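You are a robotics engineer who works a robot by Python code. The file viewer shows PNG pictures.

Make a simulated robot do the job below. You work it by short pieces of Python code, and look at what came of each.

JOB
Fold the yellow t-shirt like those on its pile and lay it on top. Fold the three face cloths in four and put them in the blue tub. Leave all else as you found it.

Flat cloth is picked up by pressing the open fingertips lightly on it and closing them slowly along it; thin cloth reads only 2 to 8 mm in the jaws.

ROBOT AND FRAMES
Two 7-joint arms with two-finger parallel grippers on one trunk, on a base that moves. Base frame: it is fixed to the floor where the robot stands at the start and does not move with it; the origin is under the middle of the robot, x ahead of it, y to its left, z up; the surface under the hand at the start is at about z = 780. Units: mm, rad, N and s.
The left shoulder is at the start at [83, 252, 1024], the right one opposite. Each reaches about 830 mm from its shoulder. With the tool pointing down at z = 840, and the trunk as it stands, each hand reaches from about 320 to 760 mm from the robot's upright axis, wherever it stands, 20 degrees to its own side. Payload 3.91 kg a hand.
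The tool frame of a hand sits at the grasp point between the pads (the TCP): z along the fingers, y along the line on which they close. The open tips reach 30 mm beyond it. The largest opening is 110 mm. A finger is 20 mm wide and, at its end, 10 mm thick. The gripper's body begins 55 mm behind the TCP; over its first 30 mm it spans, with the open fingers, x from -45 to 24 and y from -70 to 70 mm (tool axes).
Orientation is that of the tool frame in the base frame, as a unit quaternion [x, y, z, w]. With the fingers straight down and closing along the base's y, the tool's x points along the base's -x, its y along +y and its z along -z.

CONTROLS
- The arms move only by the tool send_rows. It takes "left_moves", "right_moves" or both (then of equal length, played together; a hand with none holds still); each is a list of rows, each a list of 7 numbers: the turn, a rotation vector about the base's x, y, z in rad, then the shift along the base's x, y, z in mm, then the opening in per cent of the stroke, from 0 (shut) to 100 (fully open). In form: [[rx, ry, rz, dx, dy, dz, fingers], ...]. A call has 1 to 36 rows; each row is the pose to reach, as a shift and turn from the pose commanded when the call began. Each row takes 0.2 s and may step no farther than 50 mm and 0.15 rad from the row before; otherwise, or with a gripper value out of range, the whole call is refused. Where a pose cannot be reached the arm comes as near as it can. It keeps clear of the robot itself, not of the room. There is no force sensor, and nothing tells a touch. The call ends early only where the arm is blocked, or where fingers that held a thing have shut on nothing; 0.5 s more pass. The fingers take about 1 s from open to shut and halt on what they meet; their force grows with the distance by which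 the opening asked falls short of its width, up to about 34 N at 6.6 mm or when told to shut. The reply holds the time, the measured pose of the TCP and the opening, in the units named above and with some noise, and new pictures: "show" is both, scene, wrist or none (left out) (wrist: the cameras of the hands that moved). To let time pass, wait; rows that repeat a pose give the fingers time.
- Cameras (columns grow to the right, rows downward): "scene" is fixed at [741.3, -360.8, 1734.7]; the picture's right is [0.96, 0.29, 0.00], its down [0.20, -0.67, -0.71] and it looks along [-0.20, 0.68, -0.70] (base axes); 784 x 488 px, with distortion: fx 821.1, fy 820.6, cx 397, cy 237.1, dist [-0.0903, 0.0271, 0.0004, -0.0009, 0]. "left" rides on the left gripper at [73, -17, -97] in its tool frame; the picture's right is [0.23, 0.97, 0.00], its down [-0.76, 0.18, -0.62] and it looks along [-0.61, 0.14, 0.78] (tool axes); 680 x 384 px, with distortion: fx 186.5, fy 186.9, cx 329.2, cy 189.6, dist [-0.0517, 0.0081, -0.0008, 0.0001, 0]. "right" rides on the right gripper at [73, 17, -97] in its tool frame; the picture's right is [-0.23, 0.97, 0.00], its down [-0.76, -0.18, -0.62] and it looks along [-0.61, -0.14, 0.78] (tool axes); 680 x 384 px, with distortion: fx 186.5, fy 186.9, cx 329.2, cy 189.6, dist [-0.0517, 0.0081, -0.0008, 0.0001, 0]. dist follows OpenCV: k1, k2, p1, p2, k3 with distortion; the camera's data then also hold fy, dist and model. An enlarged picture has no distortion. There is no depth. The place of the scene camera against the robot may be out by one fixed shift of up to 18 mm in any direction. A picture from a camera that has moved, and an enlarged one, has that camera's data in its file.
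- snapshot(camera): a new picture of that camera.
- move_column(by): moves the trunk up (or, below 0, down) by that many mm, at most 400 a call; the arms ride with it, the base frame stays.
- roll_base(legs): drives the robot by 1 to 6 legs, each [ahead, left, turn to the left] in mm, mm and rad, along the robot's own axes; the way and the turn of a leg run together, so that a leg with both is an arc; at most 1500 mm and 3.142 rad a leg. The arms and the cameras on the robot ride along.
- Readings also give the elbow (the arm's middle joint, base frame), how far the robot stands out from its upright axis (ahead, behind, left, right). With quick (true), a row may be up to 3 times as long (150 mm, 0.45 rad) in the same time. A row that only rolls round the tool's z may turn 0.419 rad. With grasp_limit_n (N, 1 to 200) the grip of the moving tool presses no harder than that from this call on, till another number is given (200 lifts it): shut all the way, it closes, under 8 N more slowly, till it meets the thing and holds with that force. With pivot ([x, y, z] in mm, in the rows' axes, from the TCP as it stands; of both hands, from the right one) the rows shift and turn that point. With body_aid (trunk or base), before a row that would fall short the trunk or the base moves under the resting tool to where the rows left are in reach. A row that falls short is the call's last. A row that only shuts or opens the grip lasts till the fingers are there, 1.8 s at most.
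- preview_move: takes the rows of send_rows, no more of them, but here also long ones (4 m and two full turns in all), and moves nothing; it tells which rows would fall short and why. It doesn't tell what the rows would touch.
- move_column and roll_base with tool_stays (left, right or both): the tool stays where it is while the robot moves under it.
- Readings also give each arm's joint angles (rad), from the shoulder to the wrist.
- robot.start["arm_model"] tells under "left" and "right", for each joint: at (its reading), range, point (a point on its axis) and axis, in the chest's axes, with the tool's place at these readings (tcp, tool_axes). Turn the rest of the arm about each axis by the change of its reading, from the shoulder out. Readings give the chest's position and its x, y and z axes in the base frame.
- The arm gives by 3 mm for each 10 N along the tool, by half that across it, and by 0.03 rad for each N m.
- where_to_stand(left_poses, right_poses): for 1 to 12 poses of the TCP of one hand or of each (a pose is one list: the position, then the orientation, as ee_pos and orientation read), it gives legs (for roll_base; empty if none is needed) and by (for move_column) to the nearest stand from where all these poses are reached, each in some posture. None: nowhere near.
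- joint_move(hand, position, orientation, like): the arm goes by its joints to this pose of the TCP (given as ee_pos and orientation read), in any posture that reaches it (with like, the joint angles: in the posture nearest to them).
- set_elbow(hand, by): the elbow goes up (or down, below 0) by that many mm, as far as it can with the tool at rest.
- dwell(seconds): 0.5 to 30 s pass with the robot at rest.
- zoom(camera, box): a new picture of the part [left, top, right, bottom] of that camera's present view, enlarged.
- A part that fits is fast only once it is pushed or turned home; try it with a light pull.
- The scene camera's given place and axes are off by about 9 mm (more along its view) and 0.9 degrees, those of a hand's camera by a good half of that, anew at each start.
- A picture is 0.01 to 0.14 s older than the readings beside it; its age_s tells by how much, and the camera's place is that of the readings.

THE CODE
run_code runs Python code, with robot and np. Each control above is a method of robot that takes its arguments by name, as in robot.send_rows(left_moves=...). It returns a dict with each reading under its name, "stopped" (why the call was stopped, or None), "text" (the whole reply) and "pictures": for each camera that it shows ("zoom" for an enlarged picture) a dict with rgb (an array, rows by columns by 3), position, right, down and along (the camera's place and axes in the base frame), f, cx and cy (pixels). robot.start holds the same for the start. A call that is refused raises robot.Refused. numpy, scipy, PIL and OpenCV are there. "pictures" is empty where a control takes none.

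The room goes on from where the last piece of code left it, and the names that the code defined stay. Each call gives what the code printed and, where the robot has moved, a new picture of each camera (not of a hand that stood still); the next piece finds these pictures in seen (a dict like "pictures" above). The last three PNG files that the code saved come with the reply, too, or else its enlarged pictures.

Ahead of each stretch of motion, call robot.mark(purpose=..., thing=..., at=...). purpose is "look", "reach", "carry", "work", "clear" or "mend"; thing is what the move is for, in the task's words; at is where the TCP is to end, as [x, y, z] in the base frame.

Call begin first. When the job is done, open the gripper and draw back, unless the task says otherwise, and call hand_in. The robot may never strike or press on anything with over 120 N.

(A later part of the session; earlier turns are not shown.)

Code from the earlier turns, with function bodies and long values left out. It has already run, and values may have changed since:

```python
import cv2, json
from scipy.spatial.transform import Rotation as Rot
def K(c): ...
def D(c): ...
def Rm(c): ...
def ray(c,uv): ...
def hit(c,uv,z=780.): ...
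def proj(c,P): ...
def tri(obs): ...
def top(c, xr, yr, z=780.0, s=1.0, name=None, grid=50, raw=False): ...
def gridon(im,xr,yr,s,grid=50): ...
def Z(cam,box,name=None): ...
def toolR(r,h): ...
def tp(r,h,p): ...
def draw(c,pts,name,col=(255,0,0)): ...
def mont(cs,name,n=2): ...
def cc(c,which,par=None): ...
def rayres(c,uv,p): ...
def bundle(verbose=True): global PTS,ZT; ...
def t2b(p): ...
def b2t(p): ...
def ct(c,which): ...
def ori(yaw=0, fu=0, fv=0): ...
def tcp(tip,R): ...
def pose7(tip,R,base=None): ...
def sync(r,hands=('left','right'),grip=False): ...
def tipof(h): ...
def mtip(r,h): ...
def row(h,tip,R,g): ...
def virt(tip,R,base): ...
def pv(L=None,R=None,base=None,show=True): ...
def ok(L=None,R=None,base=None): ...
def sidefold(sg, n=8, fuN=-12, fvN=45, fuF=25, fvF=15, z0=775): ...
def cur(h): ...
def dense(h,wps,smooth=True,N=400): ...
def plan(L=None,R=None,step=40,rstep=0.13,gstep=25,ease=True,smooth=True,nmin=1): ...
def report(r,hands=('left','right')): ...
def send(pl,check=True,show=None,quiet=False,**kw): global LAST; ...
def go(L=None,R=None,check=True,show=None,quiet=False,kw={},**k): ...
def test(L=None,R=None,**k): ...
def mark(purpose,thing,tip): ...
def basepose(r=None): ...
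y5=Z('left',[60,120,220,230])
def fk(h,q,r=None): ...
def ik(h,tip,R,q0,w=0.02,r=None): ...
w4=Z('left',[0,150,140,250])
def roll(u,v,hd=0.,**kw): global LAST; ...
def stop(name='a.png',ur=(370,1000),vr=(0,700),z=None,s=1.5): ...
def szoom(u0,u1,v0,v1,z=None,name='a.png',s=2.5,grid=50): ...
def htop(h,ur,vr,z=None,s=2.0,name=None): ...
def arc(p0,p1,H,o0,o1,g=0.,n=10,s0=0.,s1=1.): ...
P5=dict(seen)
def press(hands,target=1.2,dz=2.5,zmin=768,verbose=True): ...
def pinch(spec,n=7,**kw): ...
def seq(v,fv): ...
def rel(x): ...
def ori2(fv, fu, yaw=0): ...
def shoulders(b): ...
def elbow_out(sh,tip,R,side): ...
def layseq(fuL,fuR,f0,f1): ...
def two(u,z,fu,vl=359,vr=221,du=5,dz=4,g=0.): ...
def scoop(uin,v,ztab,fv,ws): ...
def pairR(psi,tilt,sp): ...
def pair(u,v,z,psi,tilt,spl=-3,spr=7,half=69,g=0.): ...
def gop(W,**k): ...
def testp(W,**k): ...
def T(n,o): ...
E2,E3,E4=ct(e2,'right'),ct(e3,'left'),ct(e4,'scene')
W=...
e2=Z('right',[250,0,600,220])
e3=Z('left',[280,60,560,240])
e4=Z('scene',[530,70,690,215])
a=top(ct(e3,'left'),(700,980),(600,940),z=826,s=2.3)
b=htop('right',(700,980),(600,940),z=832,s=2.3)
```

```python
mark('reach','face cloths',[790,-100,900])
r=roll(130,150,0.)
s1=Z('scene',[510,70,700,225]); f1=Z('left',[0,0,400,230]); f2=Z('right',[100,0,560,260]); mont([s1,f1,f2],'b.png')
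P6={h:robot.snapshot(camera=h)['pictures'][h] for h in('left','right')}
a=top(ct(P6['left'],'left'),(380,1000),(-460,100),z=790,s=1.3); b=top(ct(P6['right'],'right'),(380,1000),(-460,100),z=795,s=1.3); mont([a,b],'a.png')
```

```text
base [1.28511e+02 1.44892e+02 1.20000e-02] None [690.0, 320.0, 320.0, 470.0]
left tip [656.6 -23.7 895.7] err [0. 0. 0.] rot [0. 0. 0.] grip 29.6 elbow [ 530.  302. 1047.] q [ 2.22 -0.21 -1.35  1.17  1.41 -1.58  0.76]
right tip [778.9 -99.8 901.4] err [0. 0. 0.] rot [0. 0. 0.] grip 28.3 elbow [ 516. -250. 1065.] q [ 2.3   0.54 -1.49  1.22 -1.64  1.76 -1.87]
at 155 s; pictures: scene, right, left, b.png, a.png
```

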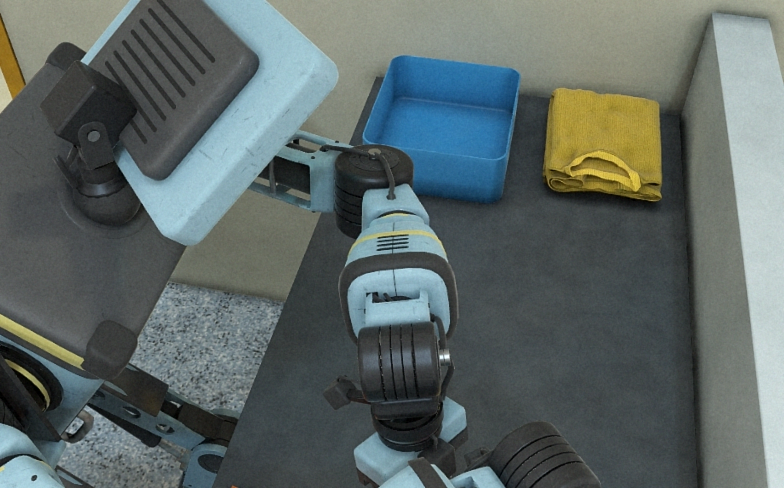

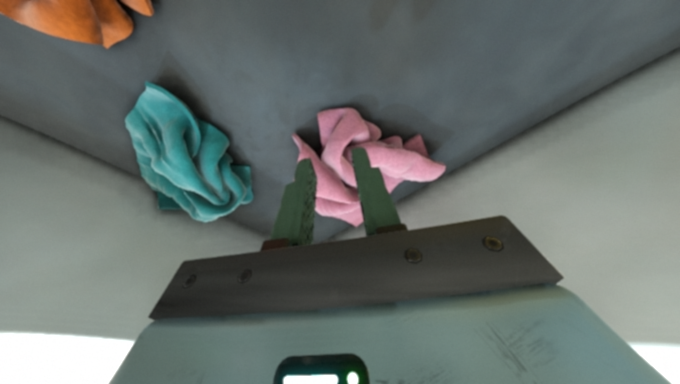

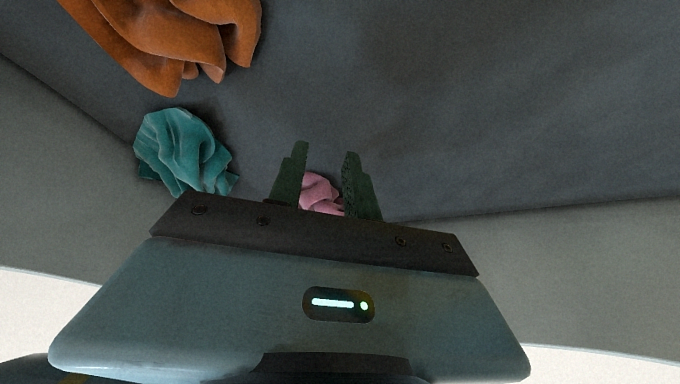

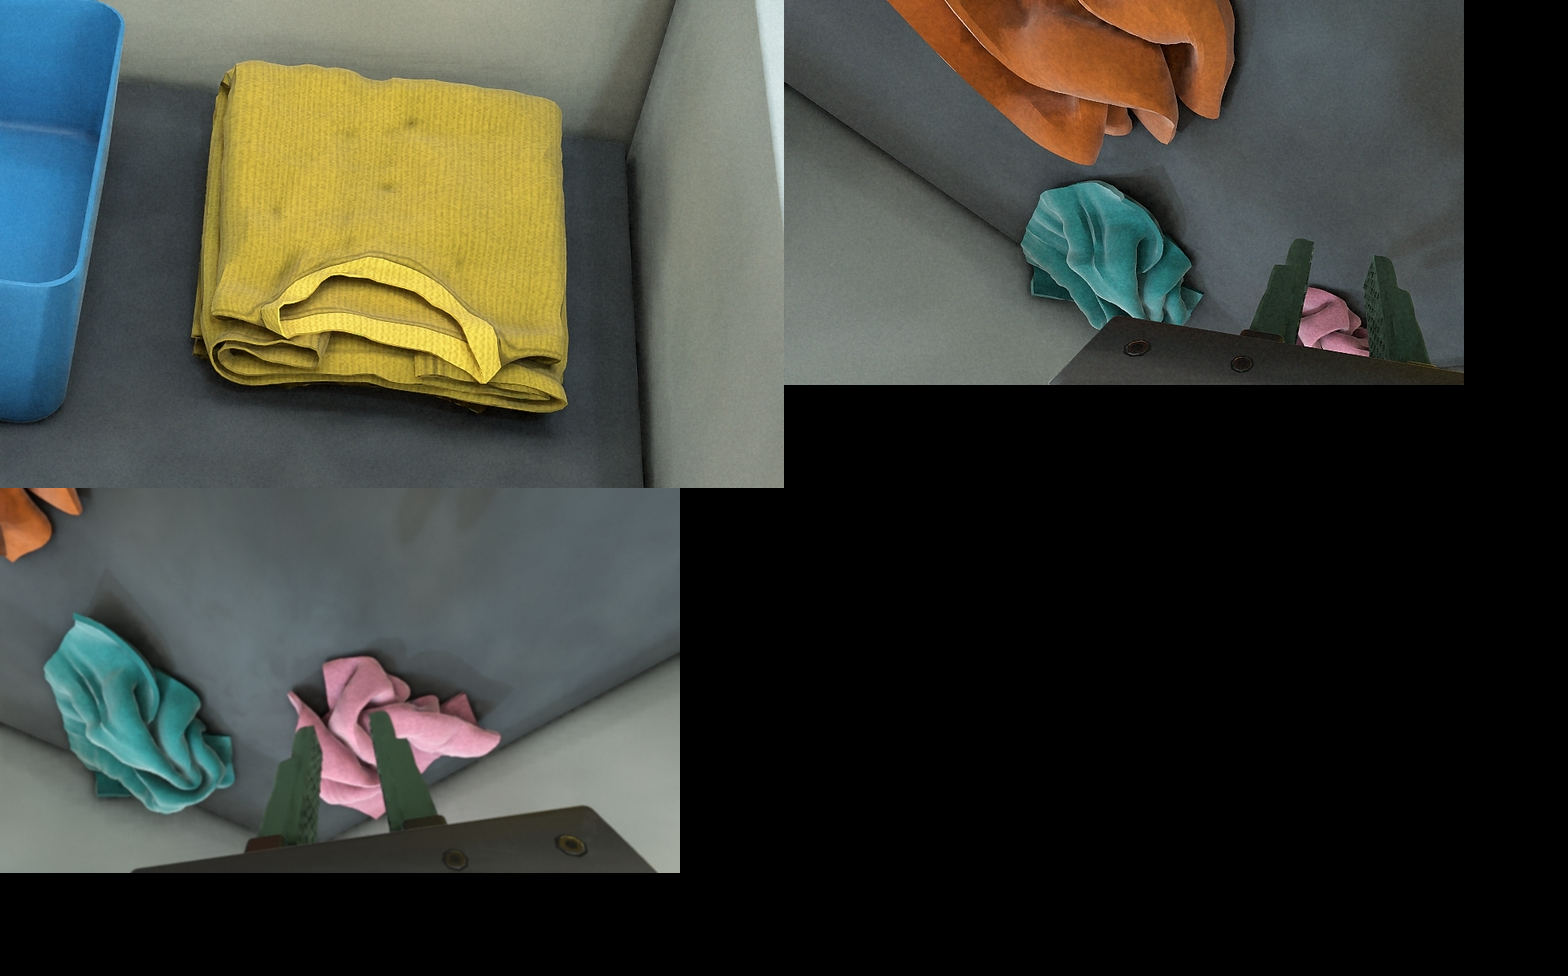

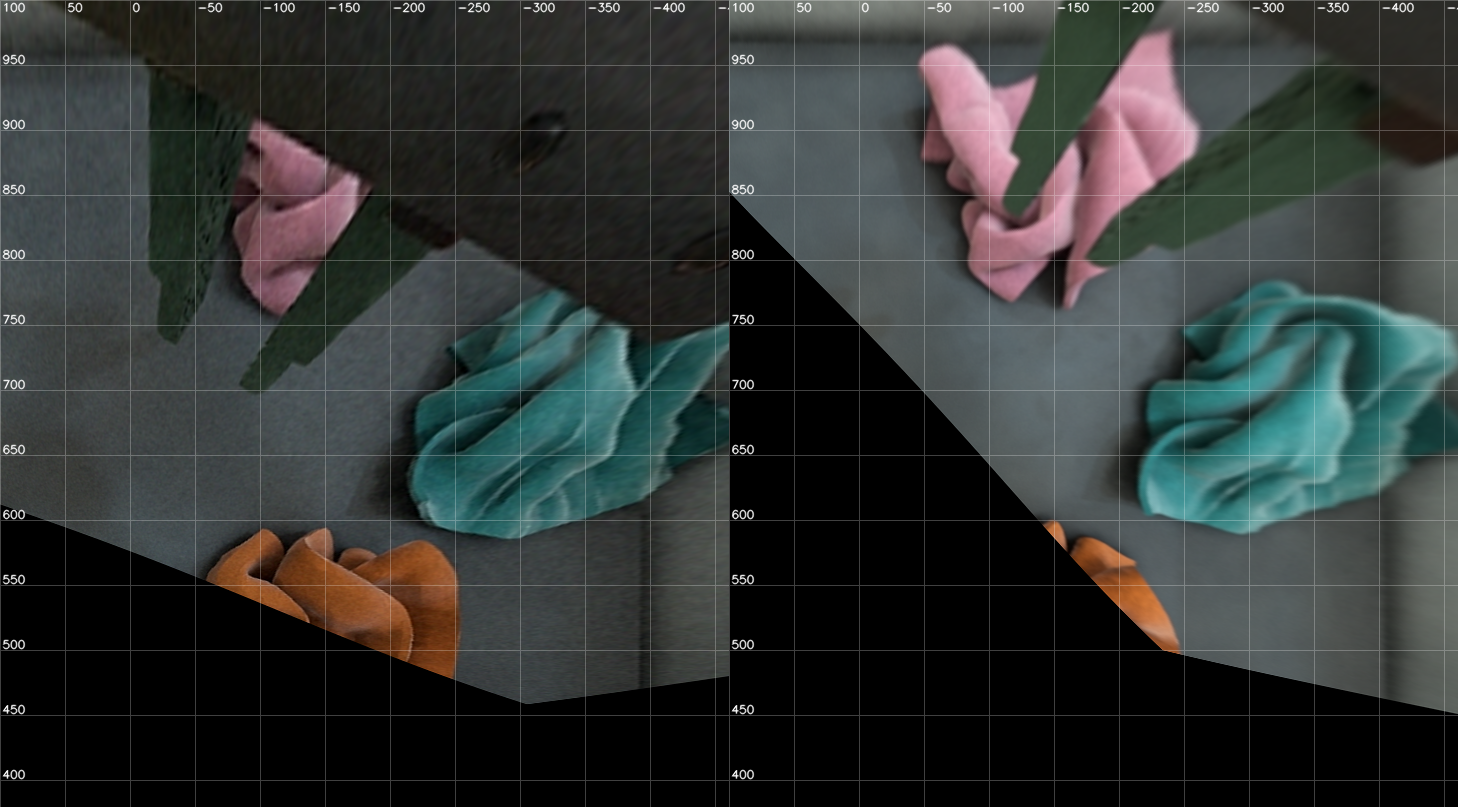

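```python
g1=Z('right',[270,95,460,235]); g2=Z('right',[110,70,270,230]); g3=Z('left',[115,95,255,205]); g4=Z('left',[270,160,370,225])
mont([g1,g2,g3,g4],'a.png')
def crop(c,box,s): return cv2.resize(c['rgb'][box[1]:box[3],box[0]:box[2]],None,fx=s,fy=s,interpolation=cv2.INTER_CUBIC)
mont([crop(P5['right'],(125,110,325,255),3.4),crop(P5['left'],(0,10,245,220),2.6),w4,y5],'b.png')
```

```text
at 155 s; pictures: a.png, b.png
```

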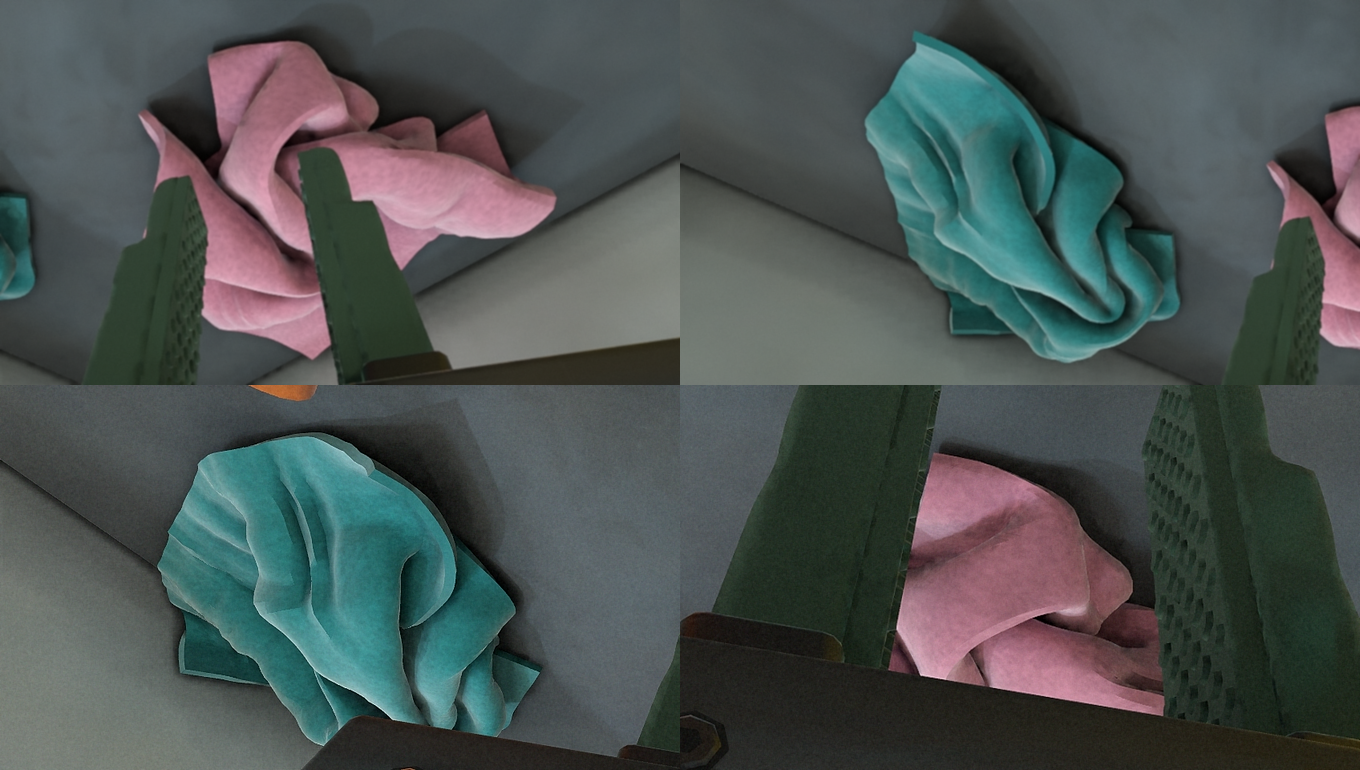

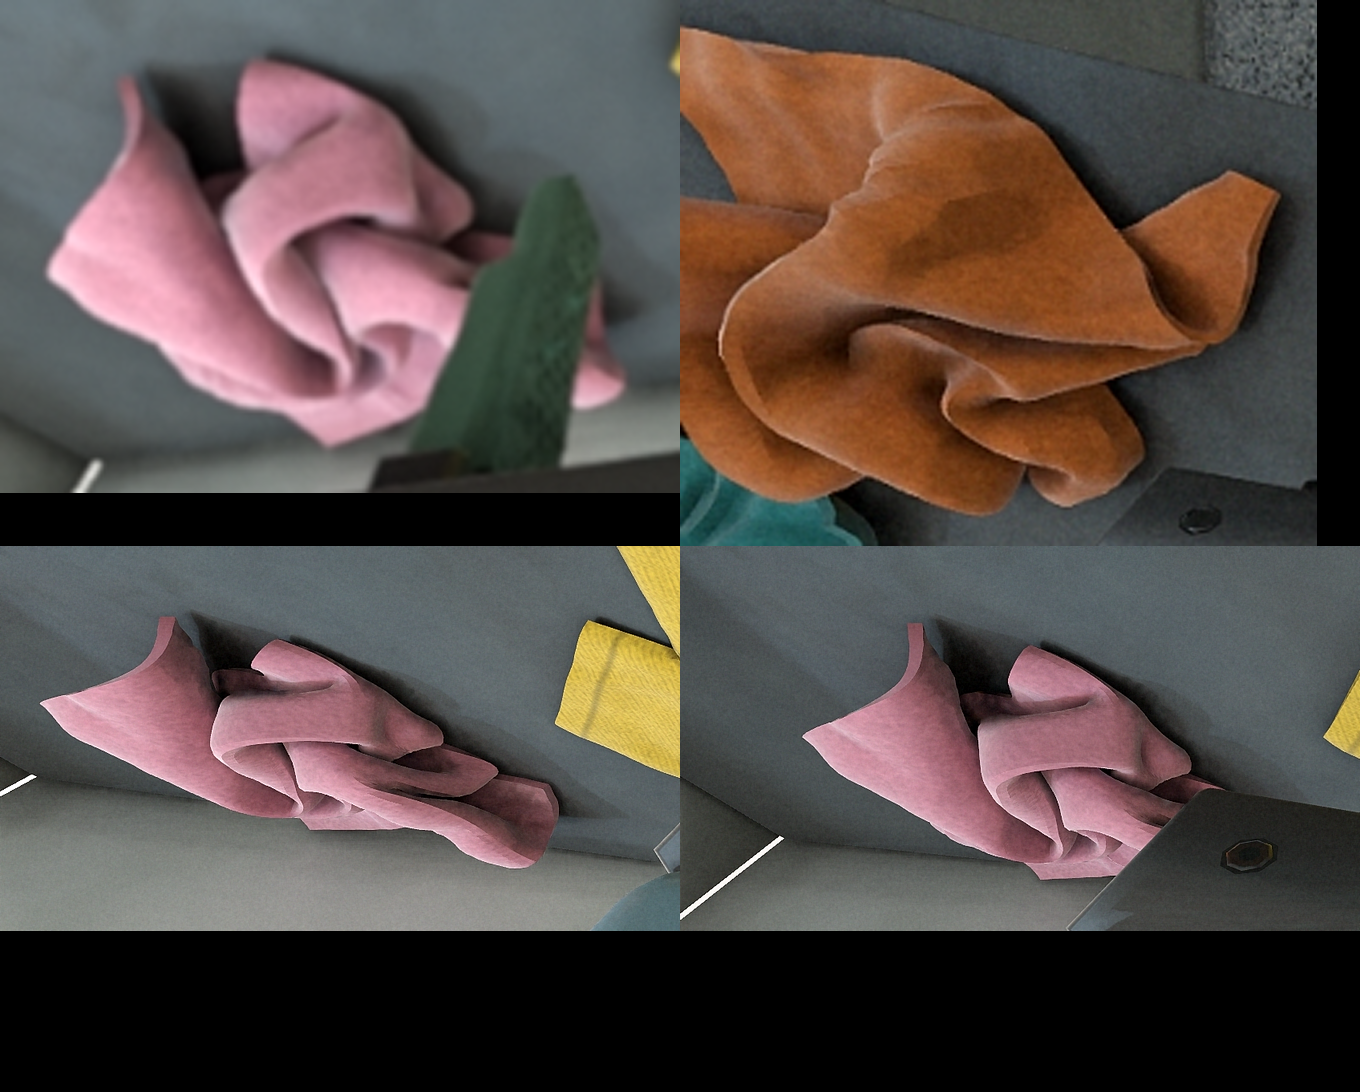

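```python
G1,G2,G3=ct(g1,'right'),ct(g2,'right'),ct(g3,'left'); W4=ct(w4,'left'); Y5=ct(y5,'left'); R5=ct(P5['right'],'right'); L5=ct(P5['left'],'left')
def uc(x,y,box,s): return (box[0]+(x+0.5)/s-0.5,box[1]+(y+0.5)/s-0.5)
bx=(125,110)
T('pink A',[(G1,(143,112)),(W4,(166,617-546)),(R5,uc(125,75,bx,3.4))])
T('pink A2',[(W4,(42,705-546)),(R5,uc(48,270,bx,3.4)),(Y5,(803-680,736-546))])
T('pink B',[(G1,(485,110)),(W4,(547,783-546))])
T('pink Btop',[(G1,(555,195)),(W4,(540,862-546)),(R5,uc(622,385,bx,3.4))])
T('pink C',[(G1,(313,358)),(W4,(310,829-546)),(R5,uc(327,446,bx,3.4))])
T('pink D',[(G1,(210,55)),(W4,(272,640-546)),(R5,uc(250,62,bx,3.4))])
T('teal 1',[(G2,(1173-680,236)),(G3,(542,668-385))])
T('teal 2',[(G2,(916-680,33)),(G3,(373,472-385))])
T('teal 3',[(G2,(950-680,334)),(G3,(180,673-385))])
```

```text
pink A [ 767. -173.  775.] [1.8, 1.2, 2.6]
pink A2 [ 810. -213.  817.] [4.4, 6.6, 9.0]
pink B [890. -49. 773.] [3.9, 3.9]
pink Btop [931. -46. 812.] [2.1, 4.2, 3.1]
pink C [ 989. -250.  783.] [2.6, 4.5, 3.6]
pink D [ 773. -126.  776.] [2.7, 2.0, 3.2]
teal 1 [ 752. -273.  767.] [1.5, 1.5]
teal 2 [ 612. -210.  806.] [1.7, 1.7]
teal 3 [ 664. -445.  811.] [2.9, 2.9]
at 155 s; pictures: none, as the robot has not moved
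```

```python
mark('reach','pink face cloth, corner',[785,-172,790])
r=go(L=[([620,90,925],ori(-20,8,0),40),([560,190,950],ori(0,5,0),50)],R=[([778,-140,890],ori(-22,10,0),36),([780,-172,852],ori(-10,8,0),40)])
g1=Z('right',[230,50,450,210]); mont([g1],'b.png',1)
a=htop('right',(700,900),(-280,-60),z=790,s=3.5,name='a.png')
```

```text
left tip [559.7 190.4 949.5] err [-0.3  0.4 -0.5] rot [-0.3 -0.  -0.2] grip 48.6 elbow [ 519.  493. 1106.] q [ 2.41  0.38 -1.38  1.93  1.79 -1.74  1.58]
right tip [ 780.1 -172.4  851.6] err [ 0.1 -0.4 -0.4] rot [-0.   0.   0.1] grip 39.3 elbow [ 479. -315. 1034.] q [ 2.2   0.77 -1.47  1.34 -1.66  1.57 -2.39]
at 156 s; pictures: scene, right, left, b.png, a.png
```

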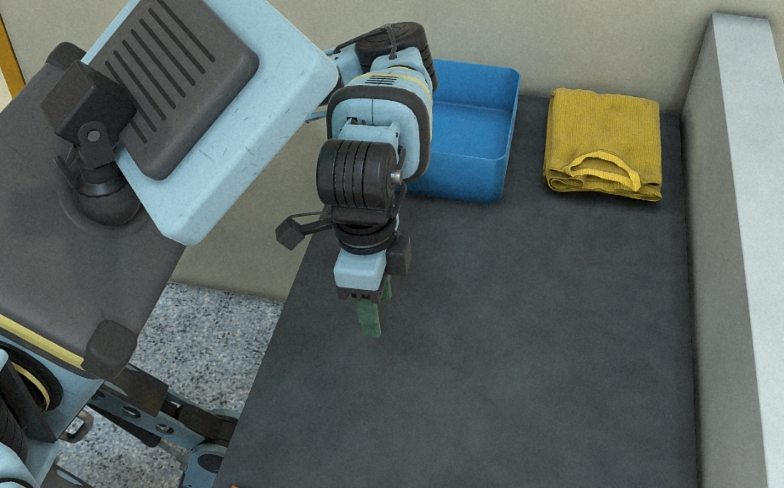

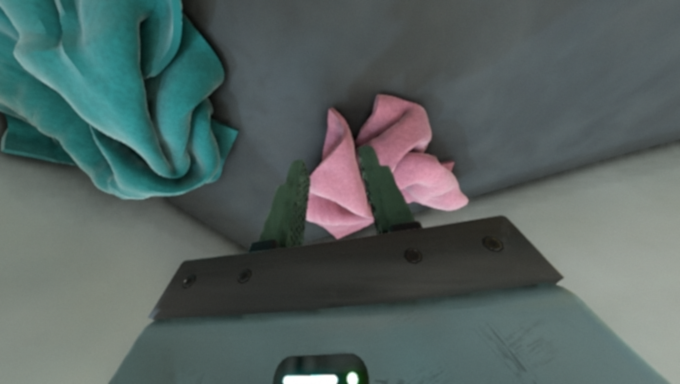

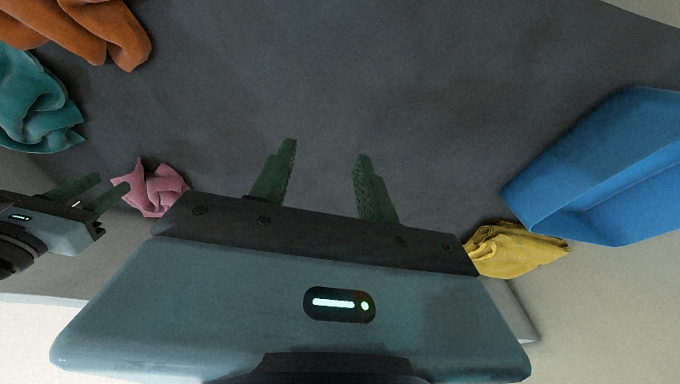

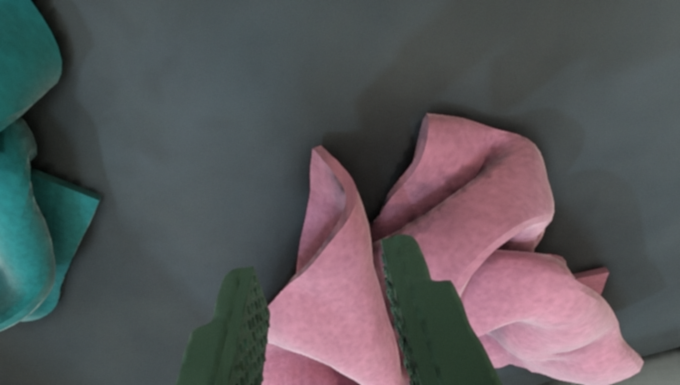

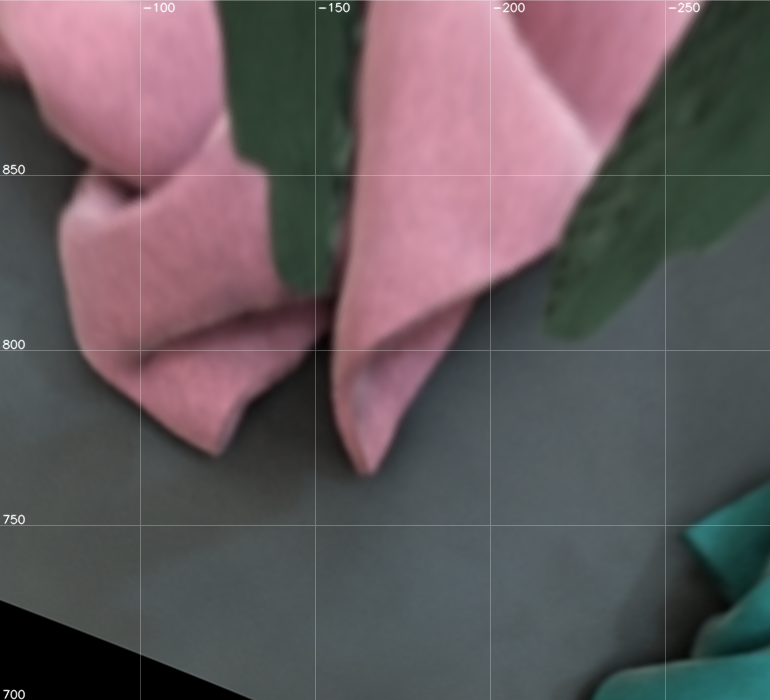

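```python
oR=ori(-10,8,0)
r=go(R=[([784,-173,815],oR,44),([783,-173,786],oR,44)],step=25)
zc=press(('right',),target=0.8,zmin=778,dz=2.0); print(zc)
g1=Z('right',[250,100,420,210])
mark('work','pink face cloth, pinch the corner',[783,-173,786])
r=pinch({'right':(zc['right']-0.5,[0,2,0])},n=4)
g2=Z('right',[250,100,420,210]); mont([g1,g2],'b.png')
```

```text
right tip [ 782.6 -173.2  785.6] err [-0.4 -0.2 -0.4] rot [-0.   0.   0.1] grip 43.3 elbow [ 478. -315. 1005.] q [ 2.09  0.77 -1.5   1.33 -1.71  1.46 -2.39]
{'right': (np.float64(786.0), np.float64(-0.4))}
{'right': (np.float64(784.0), np.float64(1.1))}
{'right': np.float64(785.0986837765716)}
right tip [ 782.6 -171.4  784.9] err [-0.4 -0.4  0.3] rot [-0.2 -0.1 -0. ] grip 5.1 elbow [ 479. -314. 1005.] q [ 2.09  0.76 -1.5   1.34 -1.72  1.46 -2.38]
at 161 s; pictures: scene, right, b.png
```

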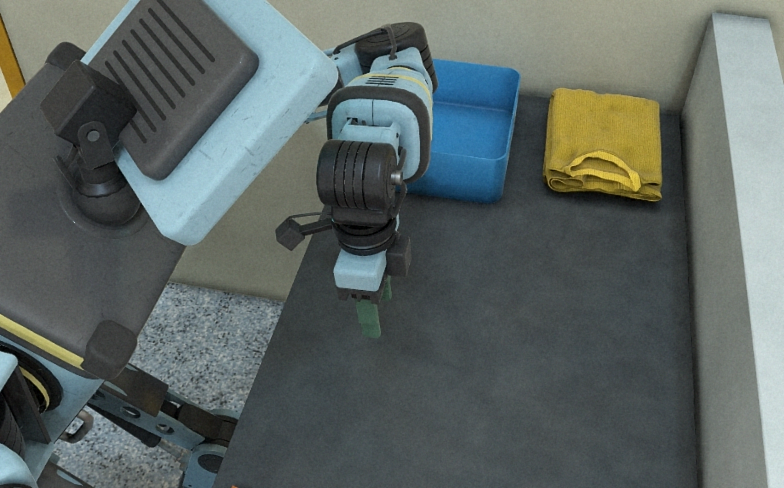

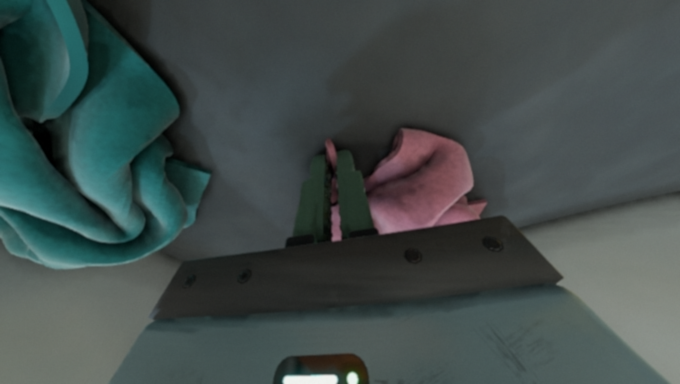

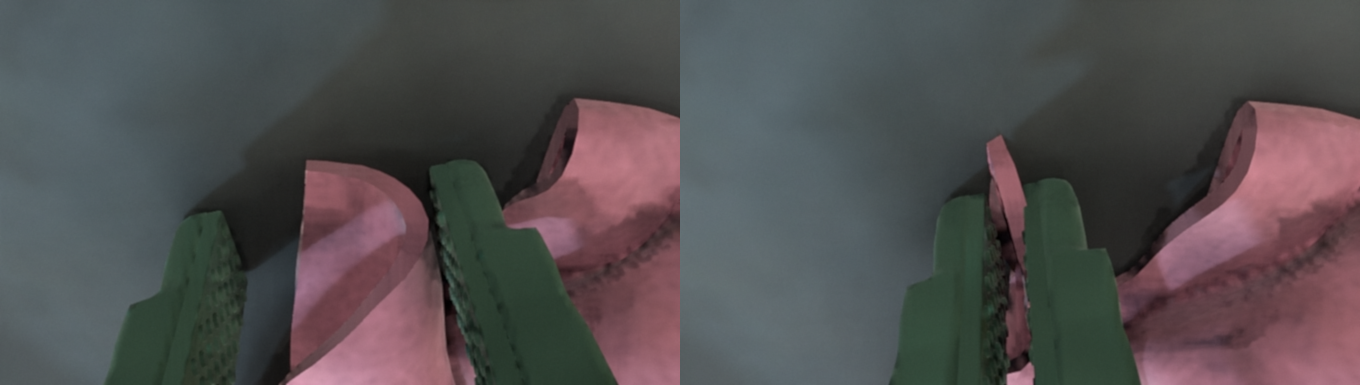

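```python
mark('carry','pink face cloth to the clear middle',[700,230,1215])
r=go(R=[([785,-168,880],ori(-10,10,0),0),([770,-110,1040],ori(-10,24,0),0),([735,20,1180],ori(-5,38,5),0),([718,110,1225],ori(0,45,10),0)],
     L=[([555,210,955],ori(0,5,0),50),([550,240,960],ori(0,5,0),50),([545,280,965],ori(0,8,0),50),([540,300,970],ori(0,10,0),50)],step=32)
r=roll(110,250,0.)
s1=Z('scene',[300,0,700,420]); g1=Z('left',[0,60,340,330]); mont([s1,g1],'b.png')
```

```text
left tip [540.3 299.8 970. ] err [ 0.3 -0.2  0. ] rot [ 0.1  0.1 -0. ] grip 48.6 elbow [ 461.  597. 1116.] q [ 2.49  0.73 -1.36  2.19  1.84 -1.75  1.49]
right tip [ 717.9  110.  1225.5] err [-0.1  0.   0.5] rot [-0.1  0.1  0. ] grip 4.5 elbow [ 486. -172. 1211.] q [ 2.75  0.28 -1.24  1.4  -1.75  1.66 -2.01]
base [1.12135e+02 2.50368e+02 9.00000e-03] None [600.0, 320.0, 520.0, 390.0]
left tip [521.8 408.6 969.6] err [0. 0. 0.] rot [0. 0. 0.] grip 48.6 elbow [ 443.  706. 1116.] q [ 2.49  0.73 -1.36  2.19  1.84 -1.75  1.49]
right tip [ 699.8  218.7 1225. ] err [-0.  0.  0.] rot [0. 0. 0.] grip 4.5 elbow [ 467.  -64. 1211.] q [ 2.75  0.28 -1.24  1.4  -1.75  1.66 -2.01]
at 167 s; pictures: scene, right, left, b.png
```

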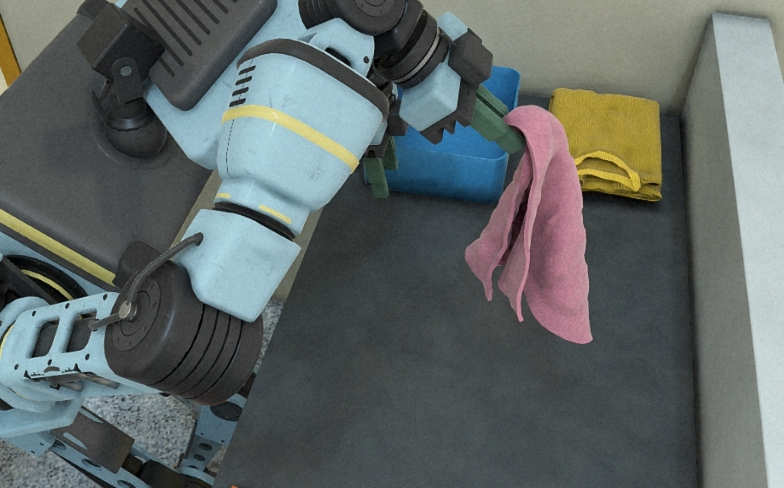

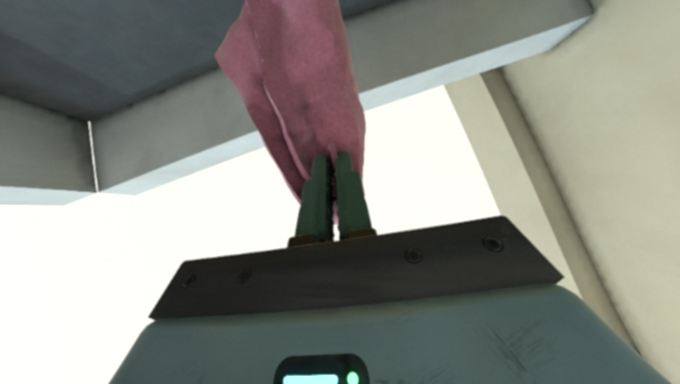

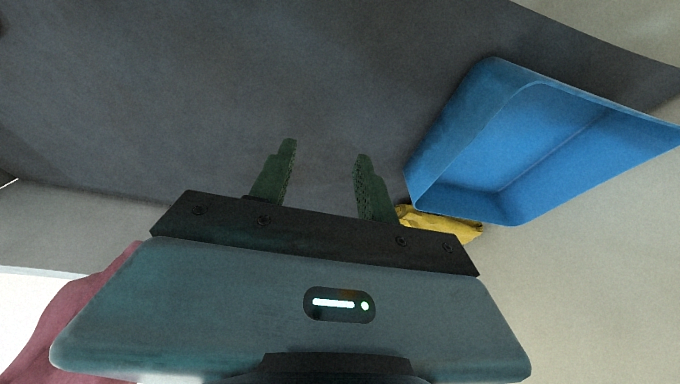

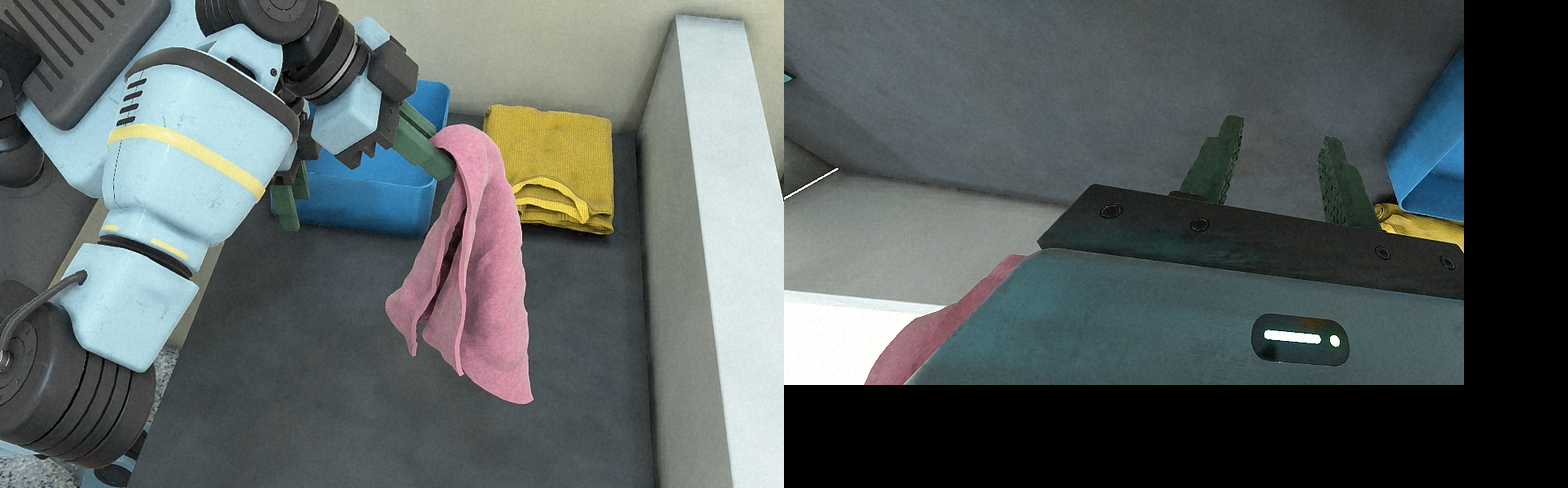

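```python
s1=Z('scene',[440,95,620,355]); s2=Z('scene',[450,220,610,350]); g1=Z('right',[190,0,400,200]); mont([s1,s2,g1],'b.png')
```

```text
at 171 s; pictures: b.png
```

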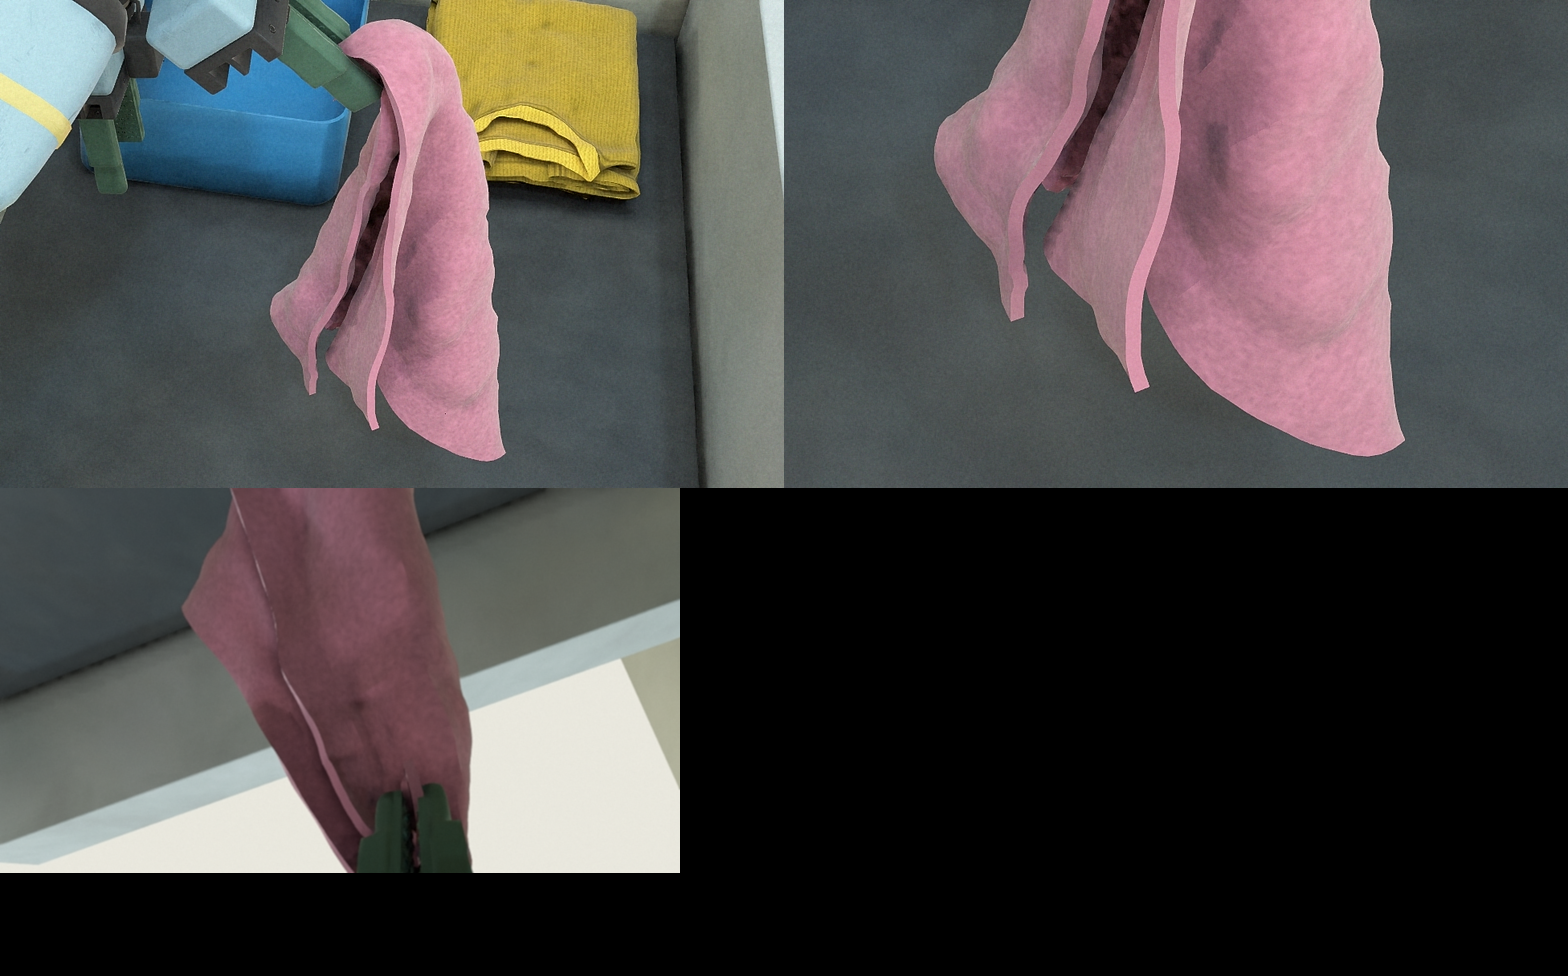

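```python
T('E2',[(ct(s2,'scene'),(1141-784,390)),(ct(g1,'right'),(182,605-488))])
def spin(R,deg): return R@Rot.from_euler('z',-deg,degrees=True).as_matrix()     # like yaw for a hand that points down
def aim(head,tilt,yaw=0): return (Rot.from_euler('z',head,degrees=True)*Rot.from_euler('y',-tilt,degrees=True)).as_matrix()@ori(yaw)
mark('reach','pink face cloth, second corner',[640,290,960])
Rb=ori(0,45,10)
r=go(R=[([715,215,1235],spin(Rb,-45),0),([735,210,1245],spin(Rb,-90),0),([750,205,1250],spin(Rb,-135),0)],
     L=[([545,405,965],aim(-15,25),55),([570,385,955],aim(-30,45),60),([590,360,945],aim(-42,65),64)],step=25,rstep=0.14)
s1=Z('scene',[420,60,680,380]); g1=Z('left',[150,0,520,260]); mont([s1,g1],'b.png')
```

```text
E2 [ 730.  127. 1055.] [1.5, 1.5]
NOT SENT: left hand would fall short: row 14, 15, 16, 17, 18 (row 14: joint 4 at its end (1 is at the shoulder); short by 5.0 mm and 0.07 rad; the last pose is in reach with the trunk moved by 50.0 mm; with body_aid the robot looks for a place from which the rows are in reach)
Traceback (most recent call last):
  File "code81", line 7, in <module>
    r=go(R=[([715,215,1235],spin(Rb,-45),0),([735,210,1245],spin(Rb,-90),0),([750,205,1250],spin(Rb,-135),0)],
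  File "code13", line 49, in go
    def go(L=None,R=None,check=True,show=None,quiet=False,kw={},**k): return send(plan(L,R,**k),check,show,quiet,**kw)
                                                                             ~~~~^^^^^^^^^^^^^^^^^^^^^^^^^^^^^^^^^^^^^
  File "code13", line 40, in send
    if not p['text'].startswith('every row'): print('NOT SENT:',p['text']); raise RuntimeError('preview')
                                                                            ^^^^^^^^^^^^^^^^^^^^^^^^^^^^^
RuntimeError: preview
at 171 s; pictures: scene
```

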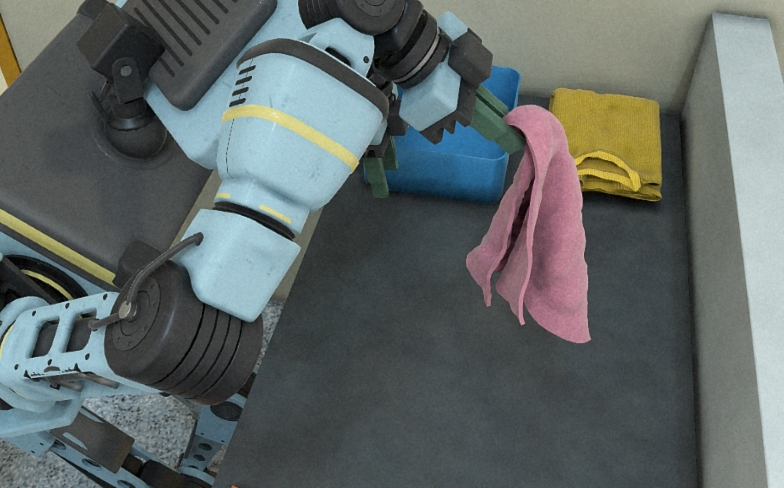

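```python
r=go(R=[([720,205,1230],spin(Rb,-45),0),([745,190,1235],spin(Rb,-90),0),([765,180,1240],spin(Rb,-135),0)],
     L=[([565,400,972],aim(-18,25),55),([605,380,975],aim(-36,45),60),([635,350,978],aim(-52,65),64)],step=25,rstep=0.14)
s1=Z('scene',[420,60,680,380]); g1=Z('left',[150,0,520,260]); mont([s1,g1],'b.png')
```

```text
left tip [635.3 350.1 978.5] err [0.3 0.1 0.5] rot [ 0.1  0.2 -0. ] grip 63.6 elbow [ 380.  780. 1012.] q [ 2.06  1.04 -1.27  2.27  1.22 -0.7   0.48]
right tip [ 764.3  179.9 1239.9] err [-0.7 -0.1 -0.1] rot [-0.  -0.2 -0.2] grip 4.2 elbow [ 483.  -50. 1189.] q [ 2.66  0.24 -1.1   1.14 -1.92  1.67  0.09]
at 176 s; pictures: scene, right, left, b.png
```

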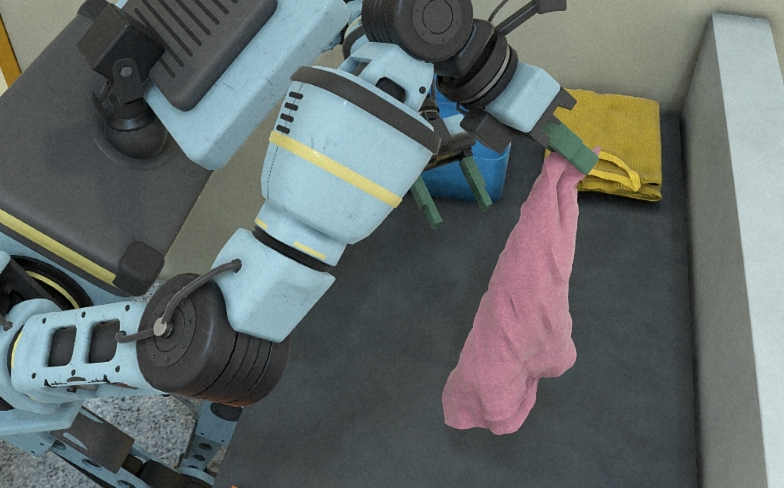

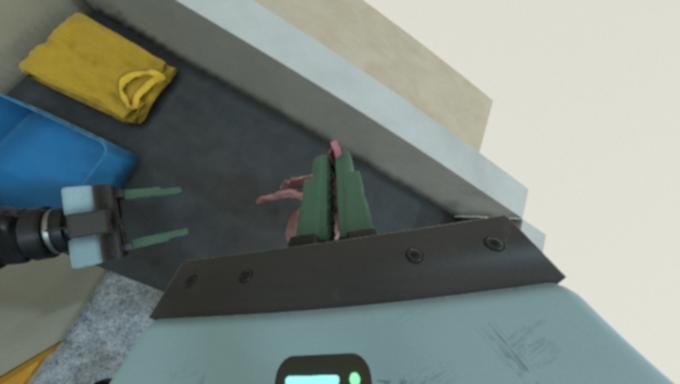

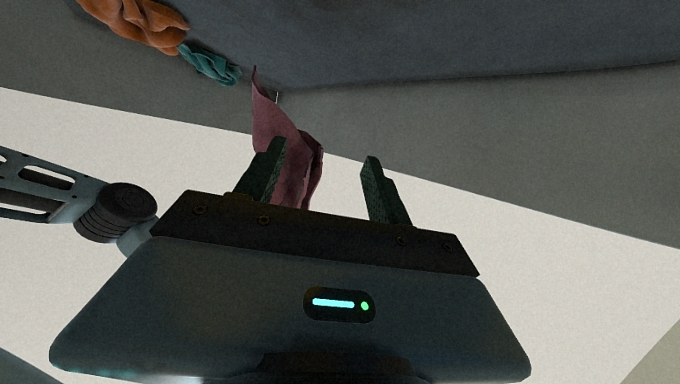

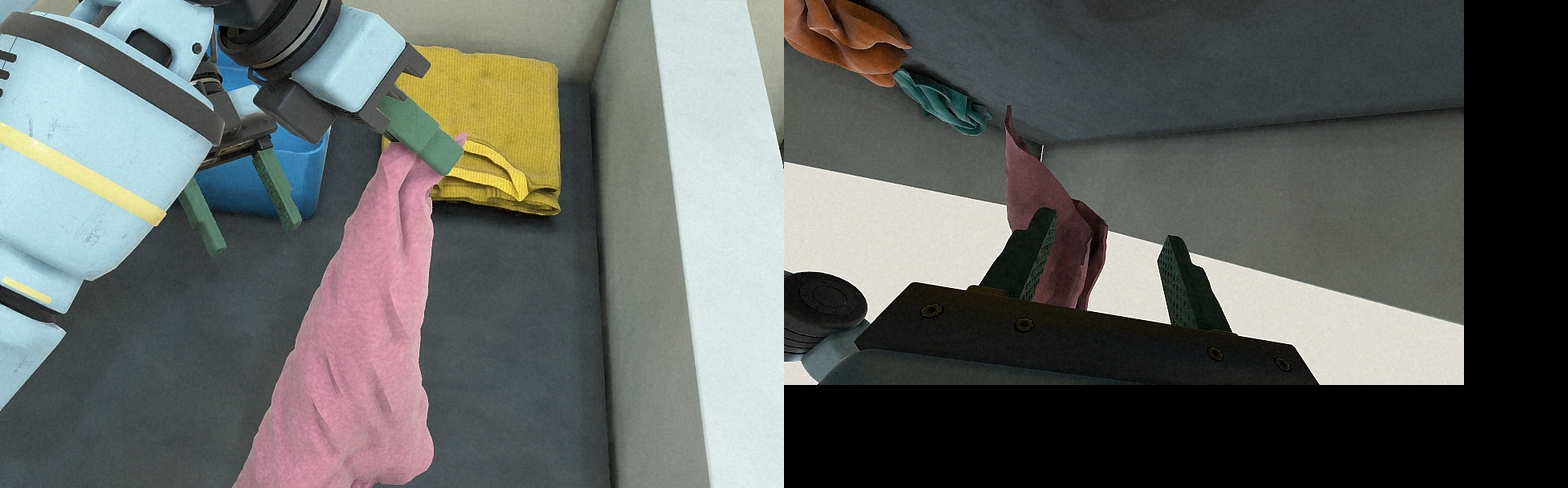

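```python
g1=Z('left',[240,110,360,215]); g2=Z('right',[240,160,330,225]); g3=Z('left',[220,50,340,150])
def gam(c,g=0.6): d=dict(c); d['rgb']=(255*(c['rgb']/255.)**g).astype(np.uint8); return d
mont([gam(g1),gam(g2),gam(g3)],'b.png')
```

```text
at 180 s; pictures: b.png
```

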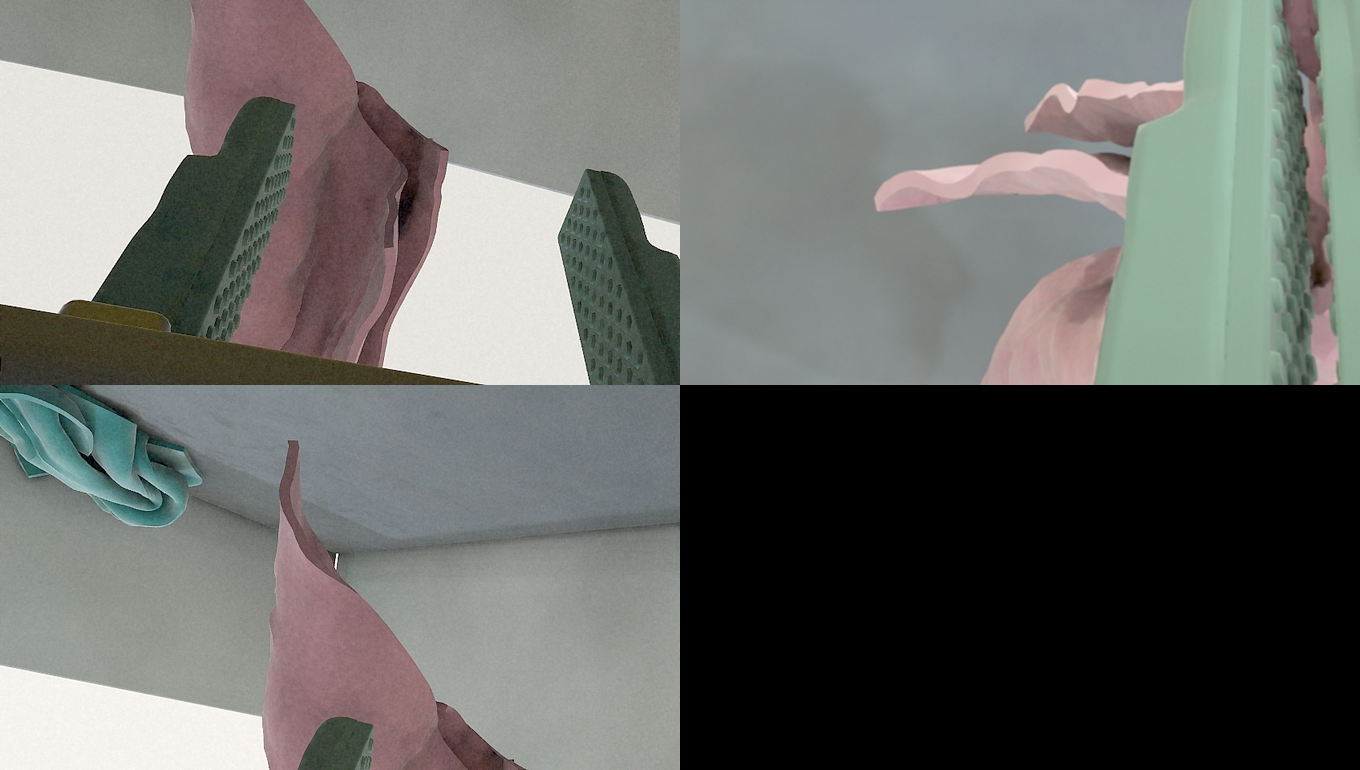

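```python
G1,G2=ct(g1,'left'),ct(g2,'right')
for a in ((391,247),(441,150),(400,175)):
    for b in ((198,205),(348,130)): T(str((a,b)),[(G1,a),(G2,b)])
T('bottom',[(ct(g3,'left'),(293,441-385)),(ct(seen['scene'],'scene'),(447,425))])
print(G2['position'].round())
for z in (1000,1020): print([hit(G2,p,z).round() for p in ((198,205),(260,185),(330,175),(440,185))])
```

```text
((391, 247), (198, 205)) [ 724.  241. 1021.] [2.7, 2.7]
((391, 247), (348, 130)) [ 760.  208. 1031.] [8.5, 8.5]
((441, 150), (198, 205)) [728. 250. 975.] [1.3, 1.3]
((441, 150), (348, 130)) [770. 213. 977.] [4.7, 4.7]
((400, 175), (198, 205)) [723. 243. 990.] [5.4, 5.4]
((400, 175), (348, 130)) [762. 208. 995.] [12.2, 12.2]
bottom [668. 118. 856.] [5.9, 5.9]
[ 720.  196. 1371.]
[array([ 727.,  245., 1000.]), array([ 741.,  232., 1000.]), array([ 754.,  214., 1000.]), array([ 768.,  180., 1000.])]
[array([ 726.,  243., 1020.]), array([ 740.,  230., 1020.]), array([ 752.,  213., 1020.]), array([ 766.,  181., 1020.])]
at 180 s; pictures: none, as the robot has not moved
```

```python
E=np.array([724,241,1022.]); oA=aim(-44,78); zA=oA[:,2]
mark('reach','pink face cloth, second corner',E+28*zA)
r=go(L=[(E-75*zA+[0,0,-8],aim(-47,74),56),(E-18*zA,oA,50)],step=25)
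g4=Z('left',[260,100,400,200]); g5=Z('right',[190,150,330,235]); mont([gam(g4),gam(g5)],'b.png')
```

```text
left tip [ 711.4  253.3 1026. ] err [0.1 0.  0.3] rot [-0.  -0.2 -0. ] grip 49.7 elbow [469. 686. 984.] q [ 1.98  0.65 -1.21  2.06  0.64 -0.78  0.88]
at 182 s; pictures: scene, left, b.png
```

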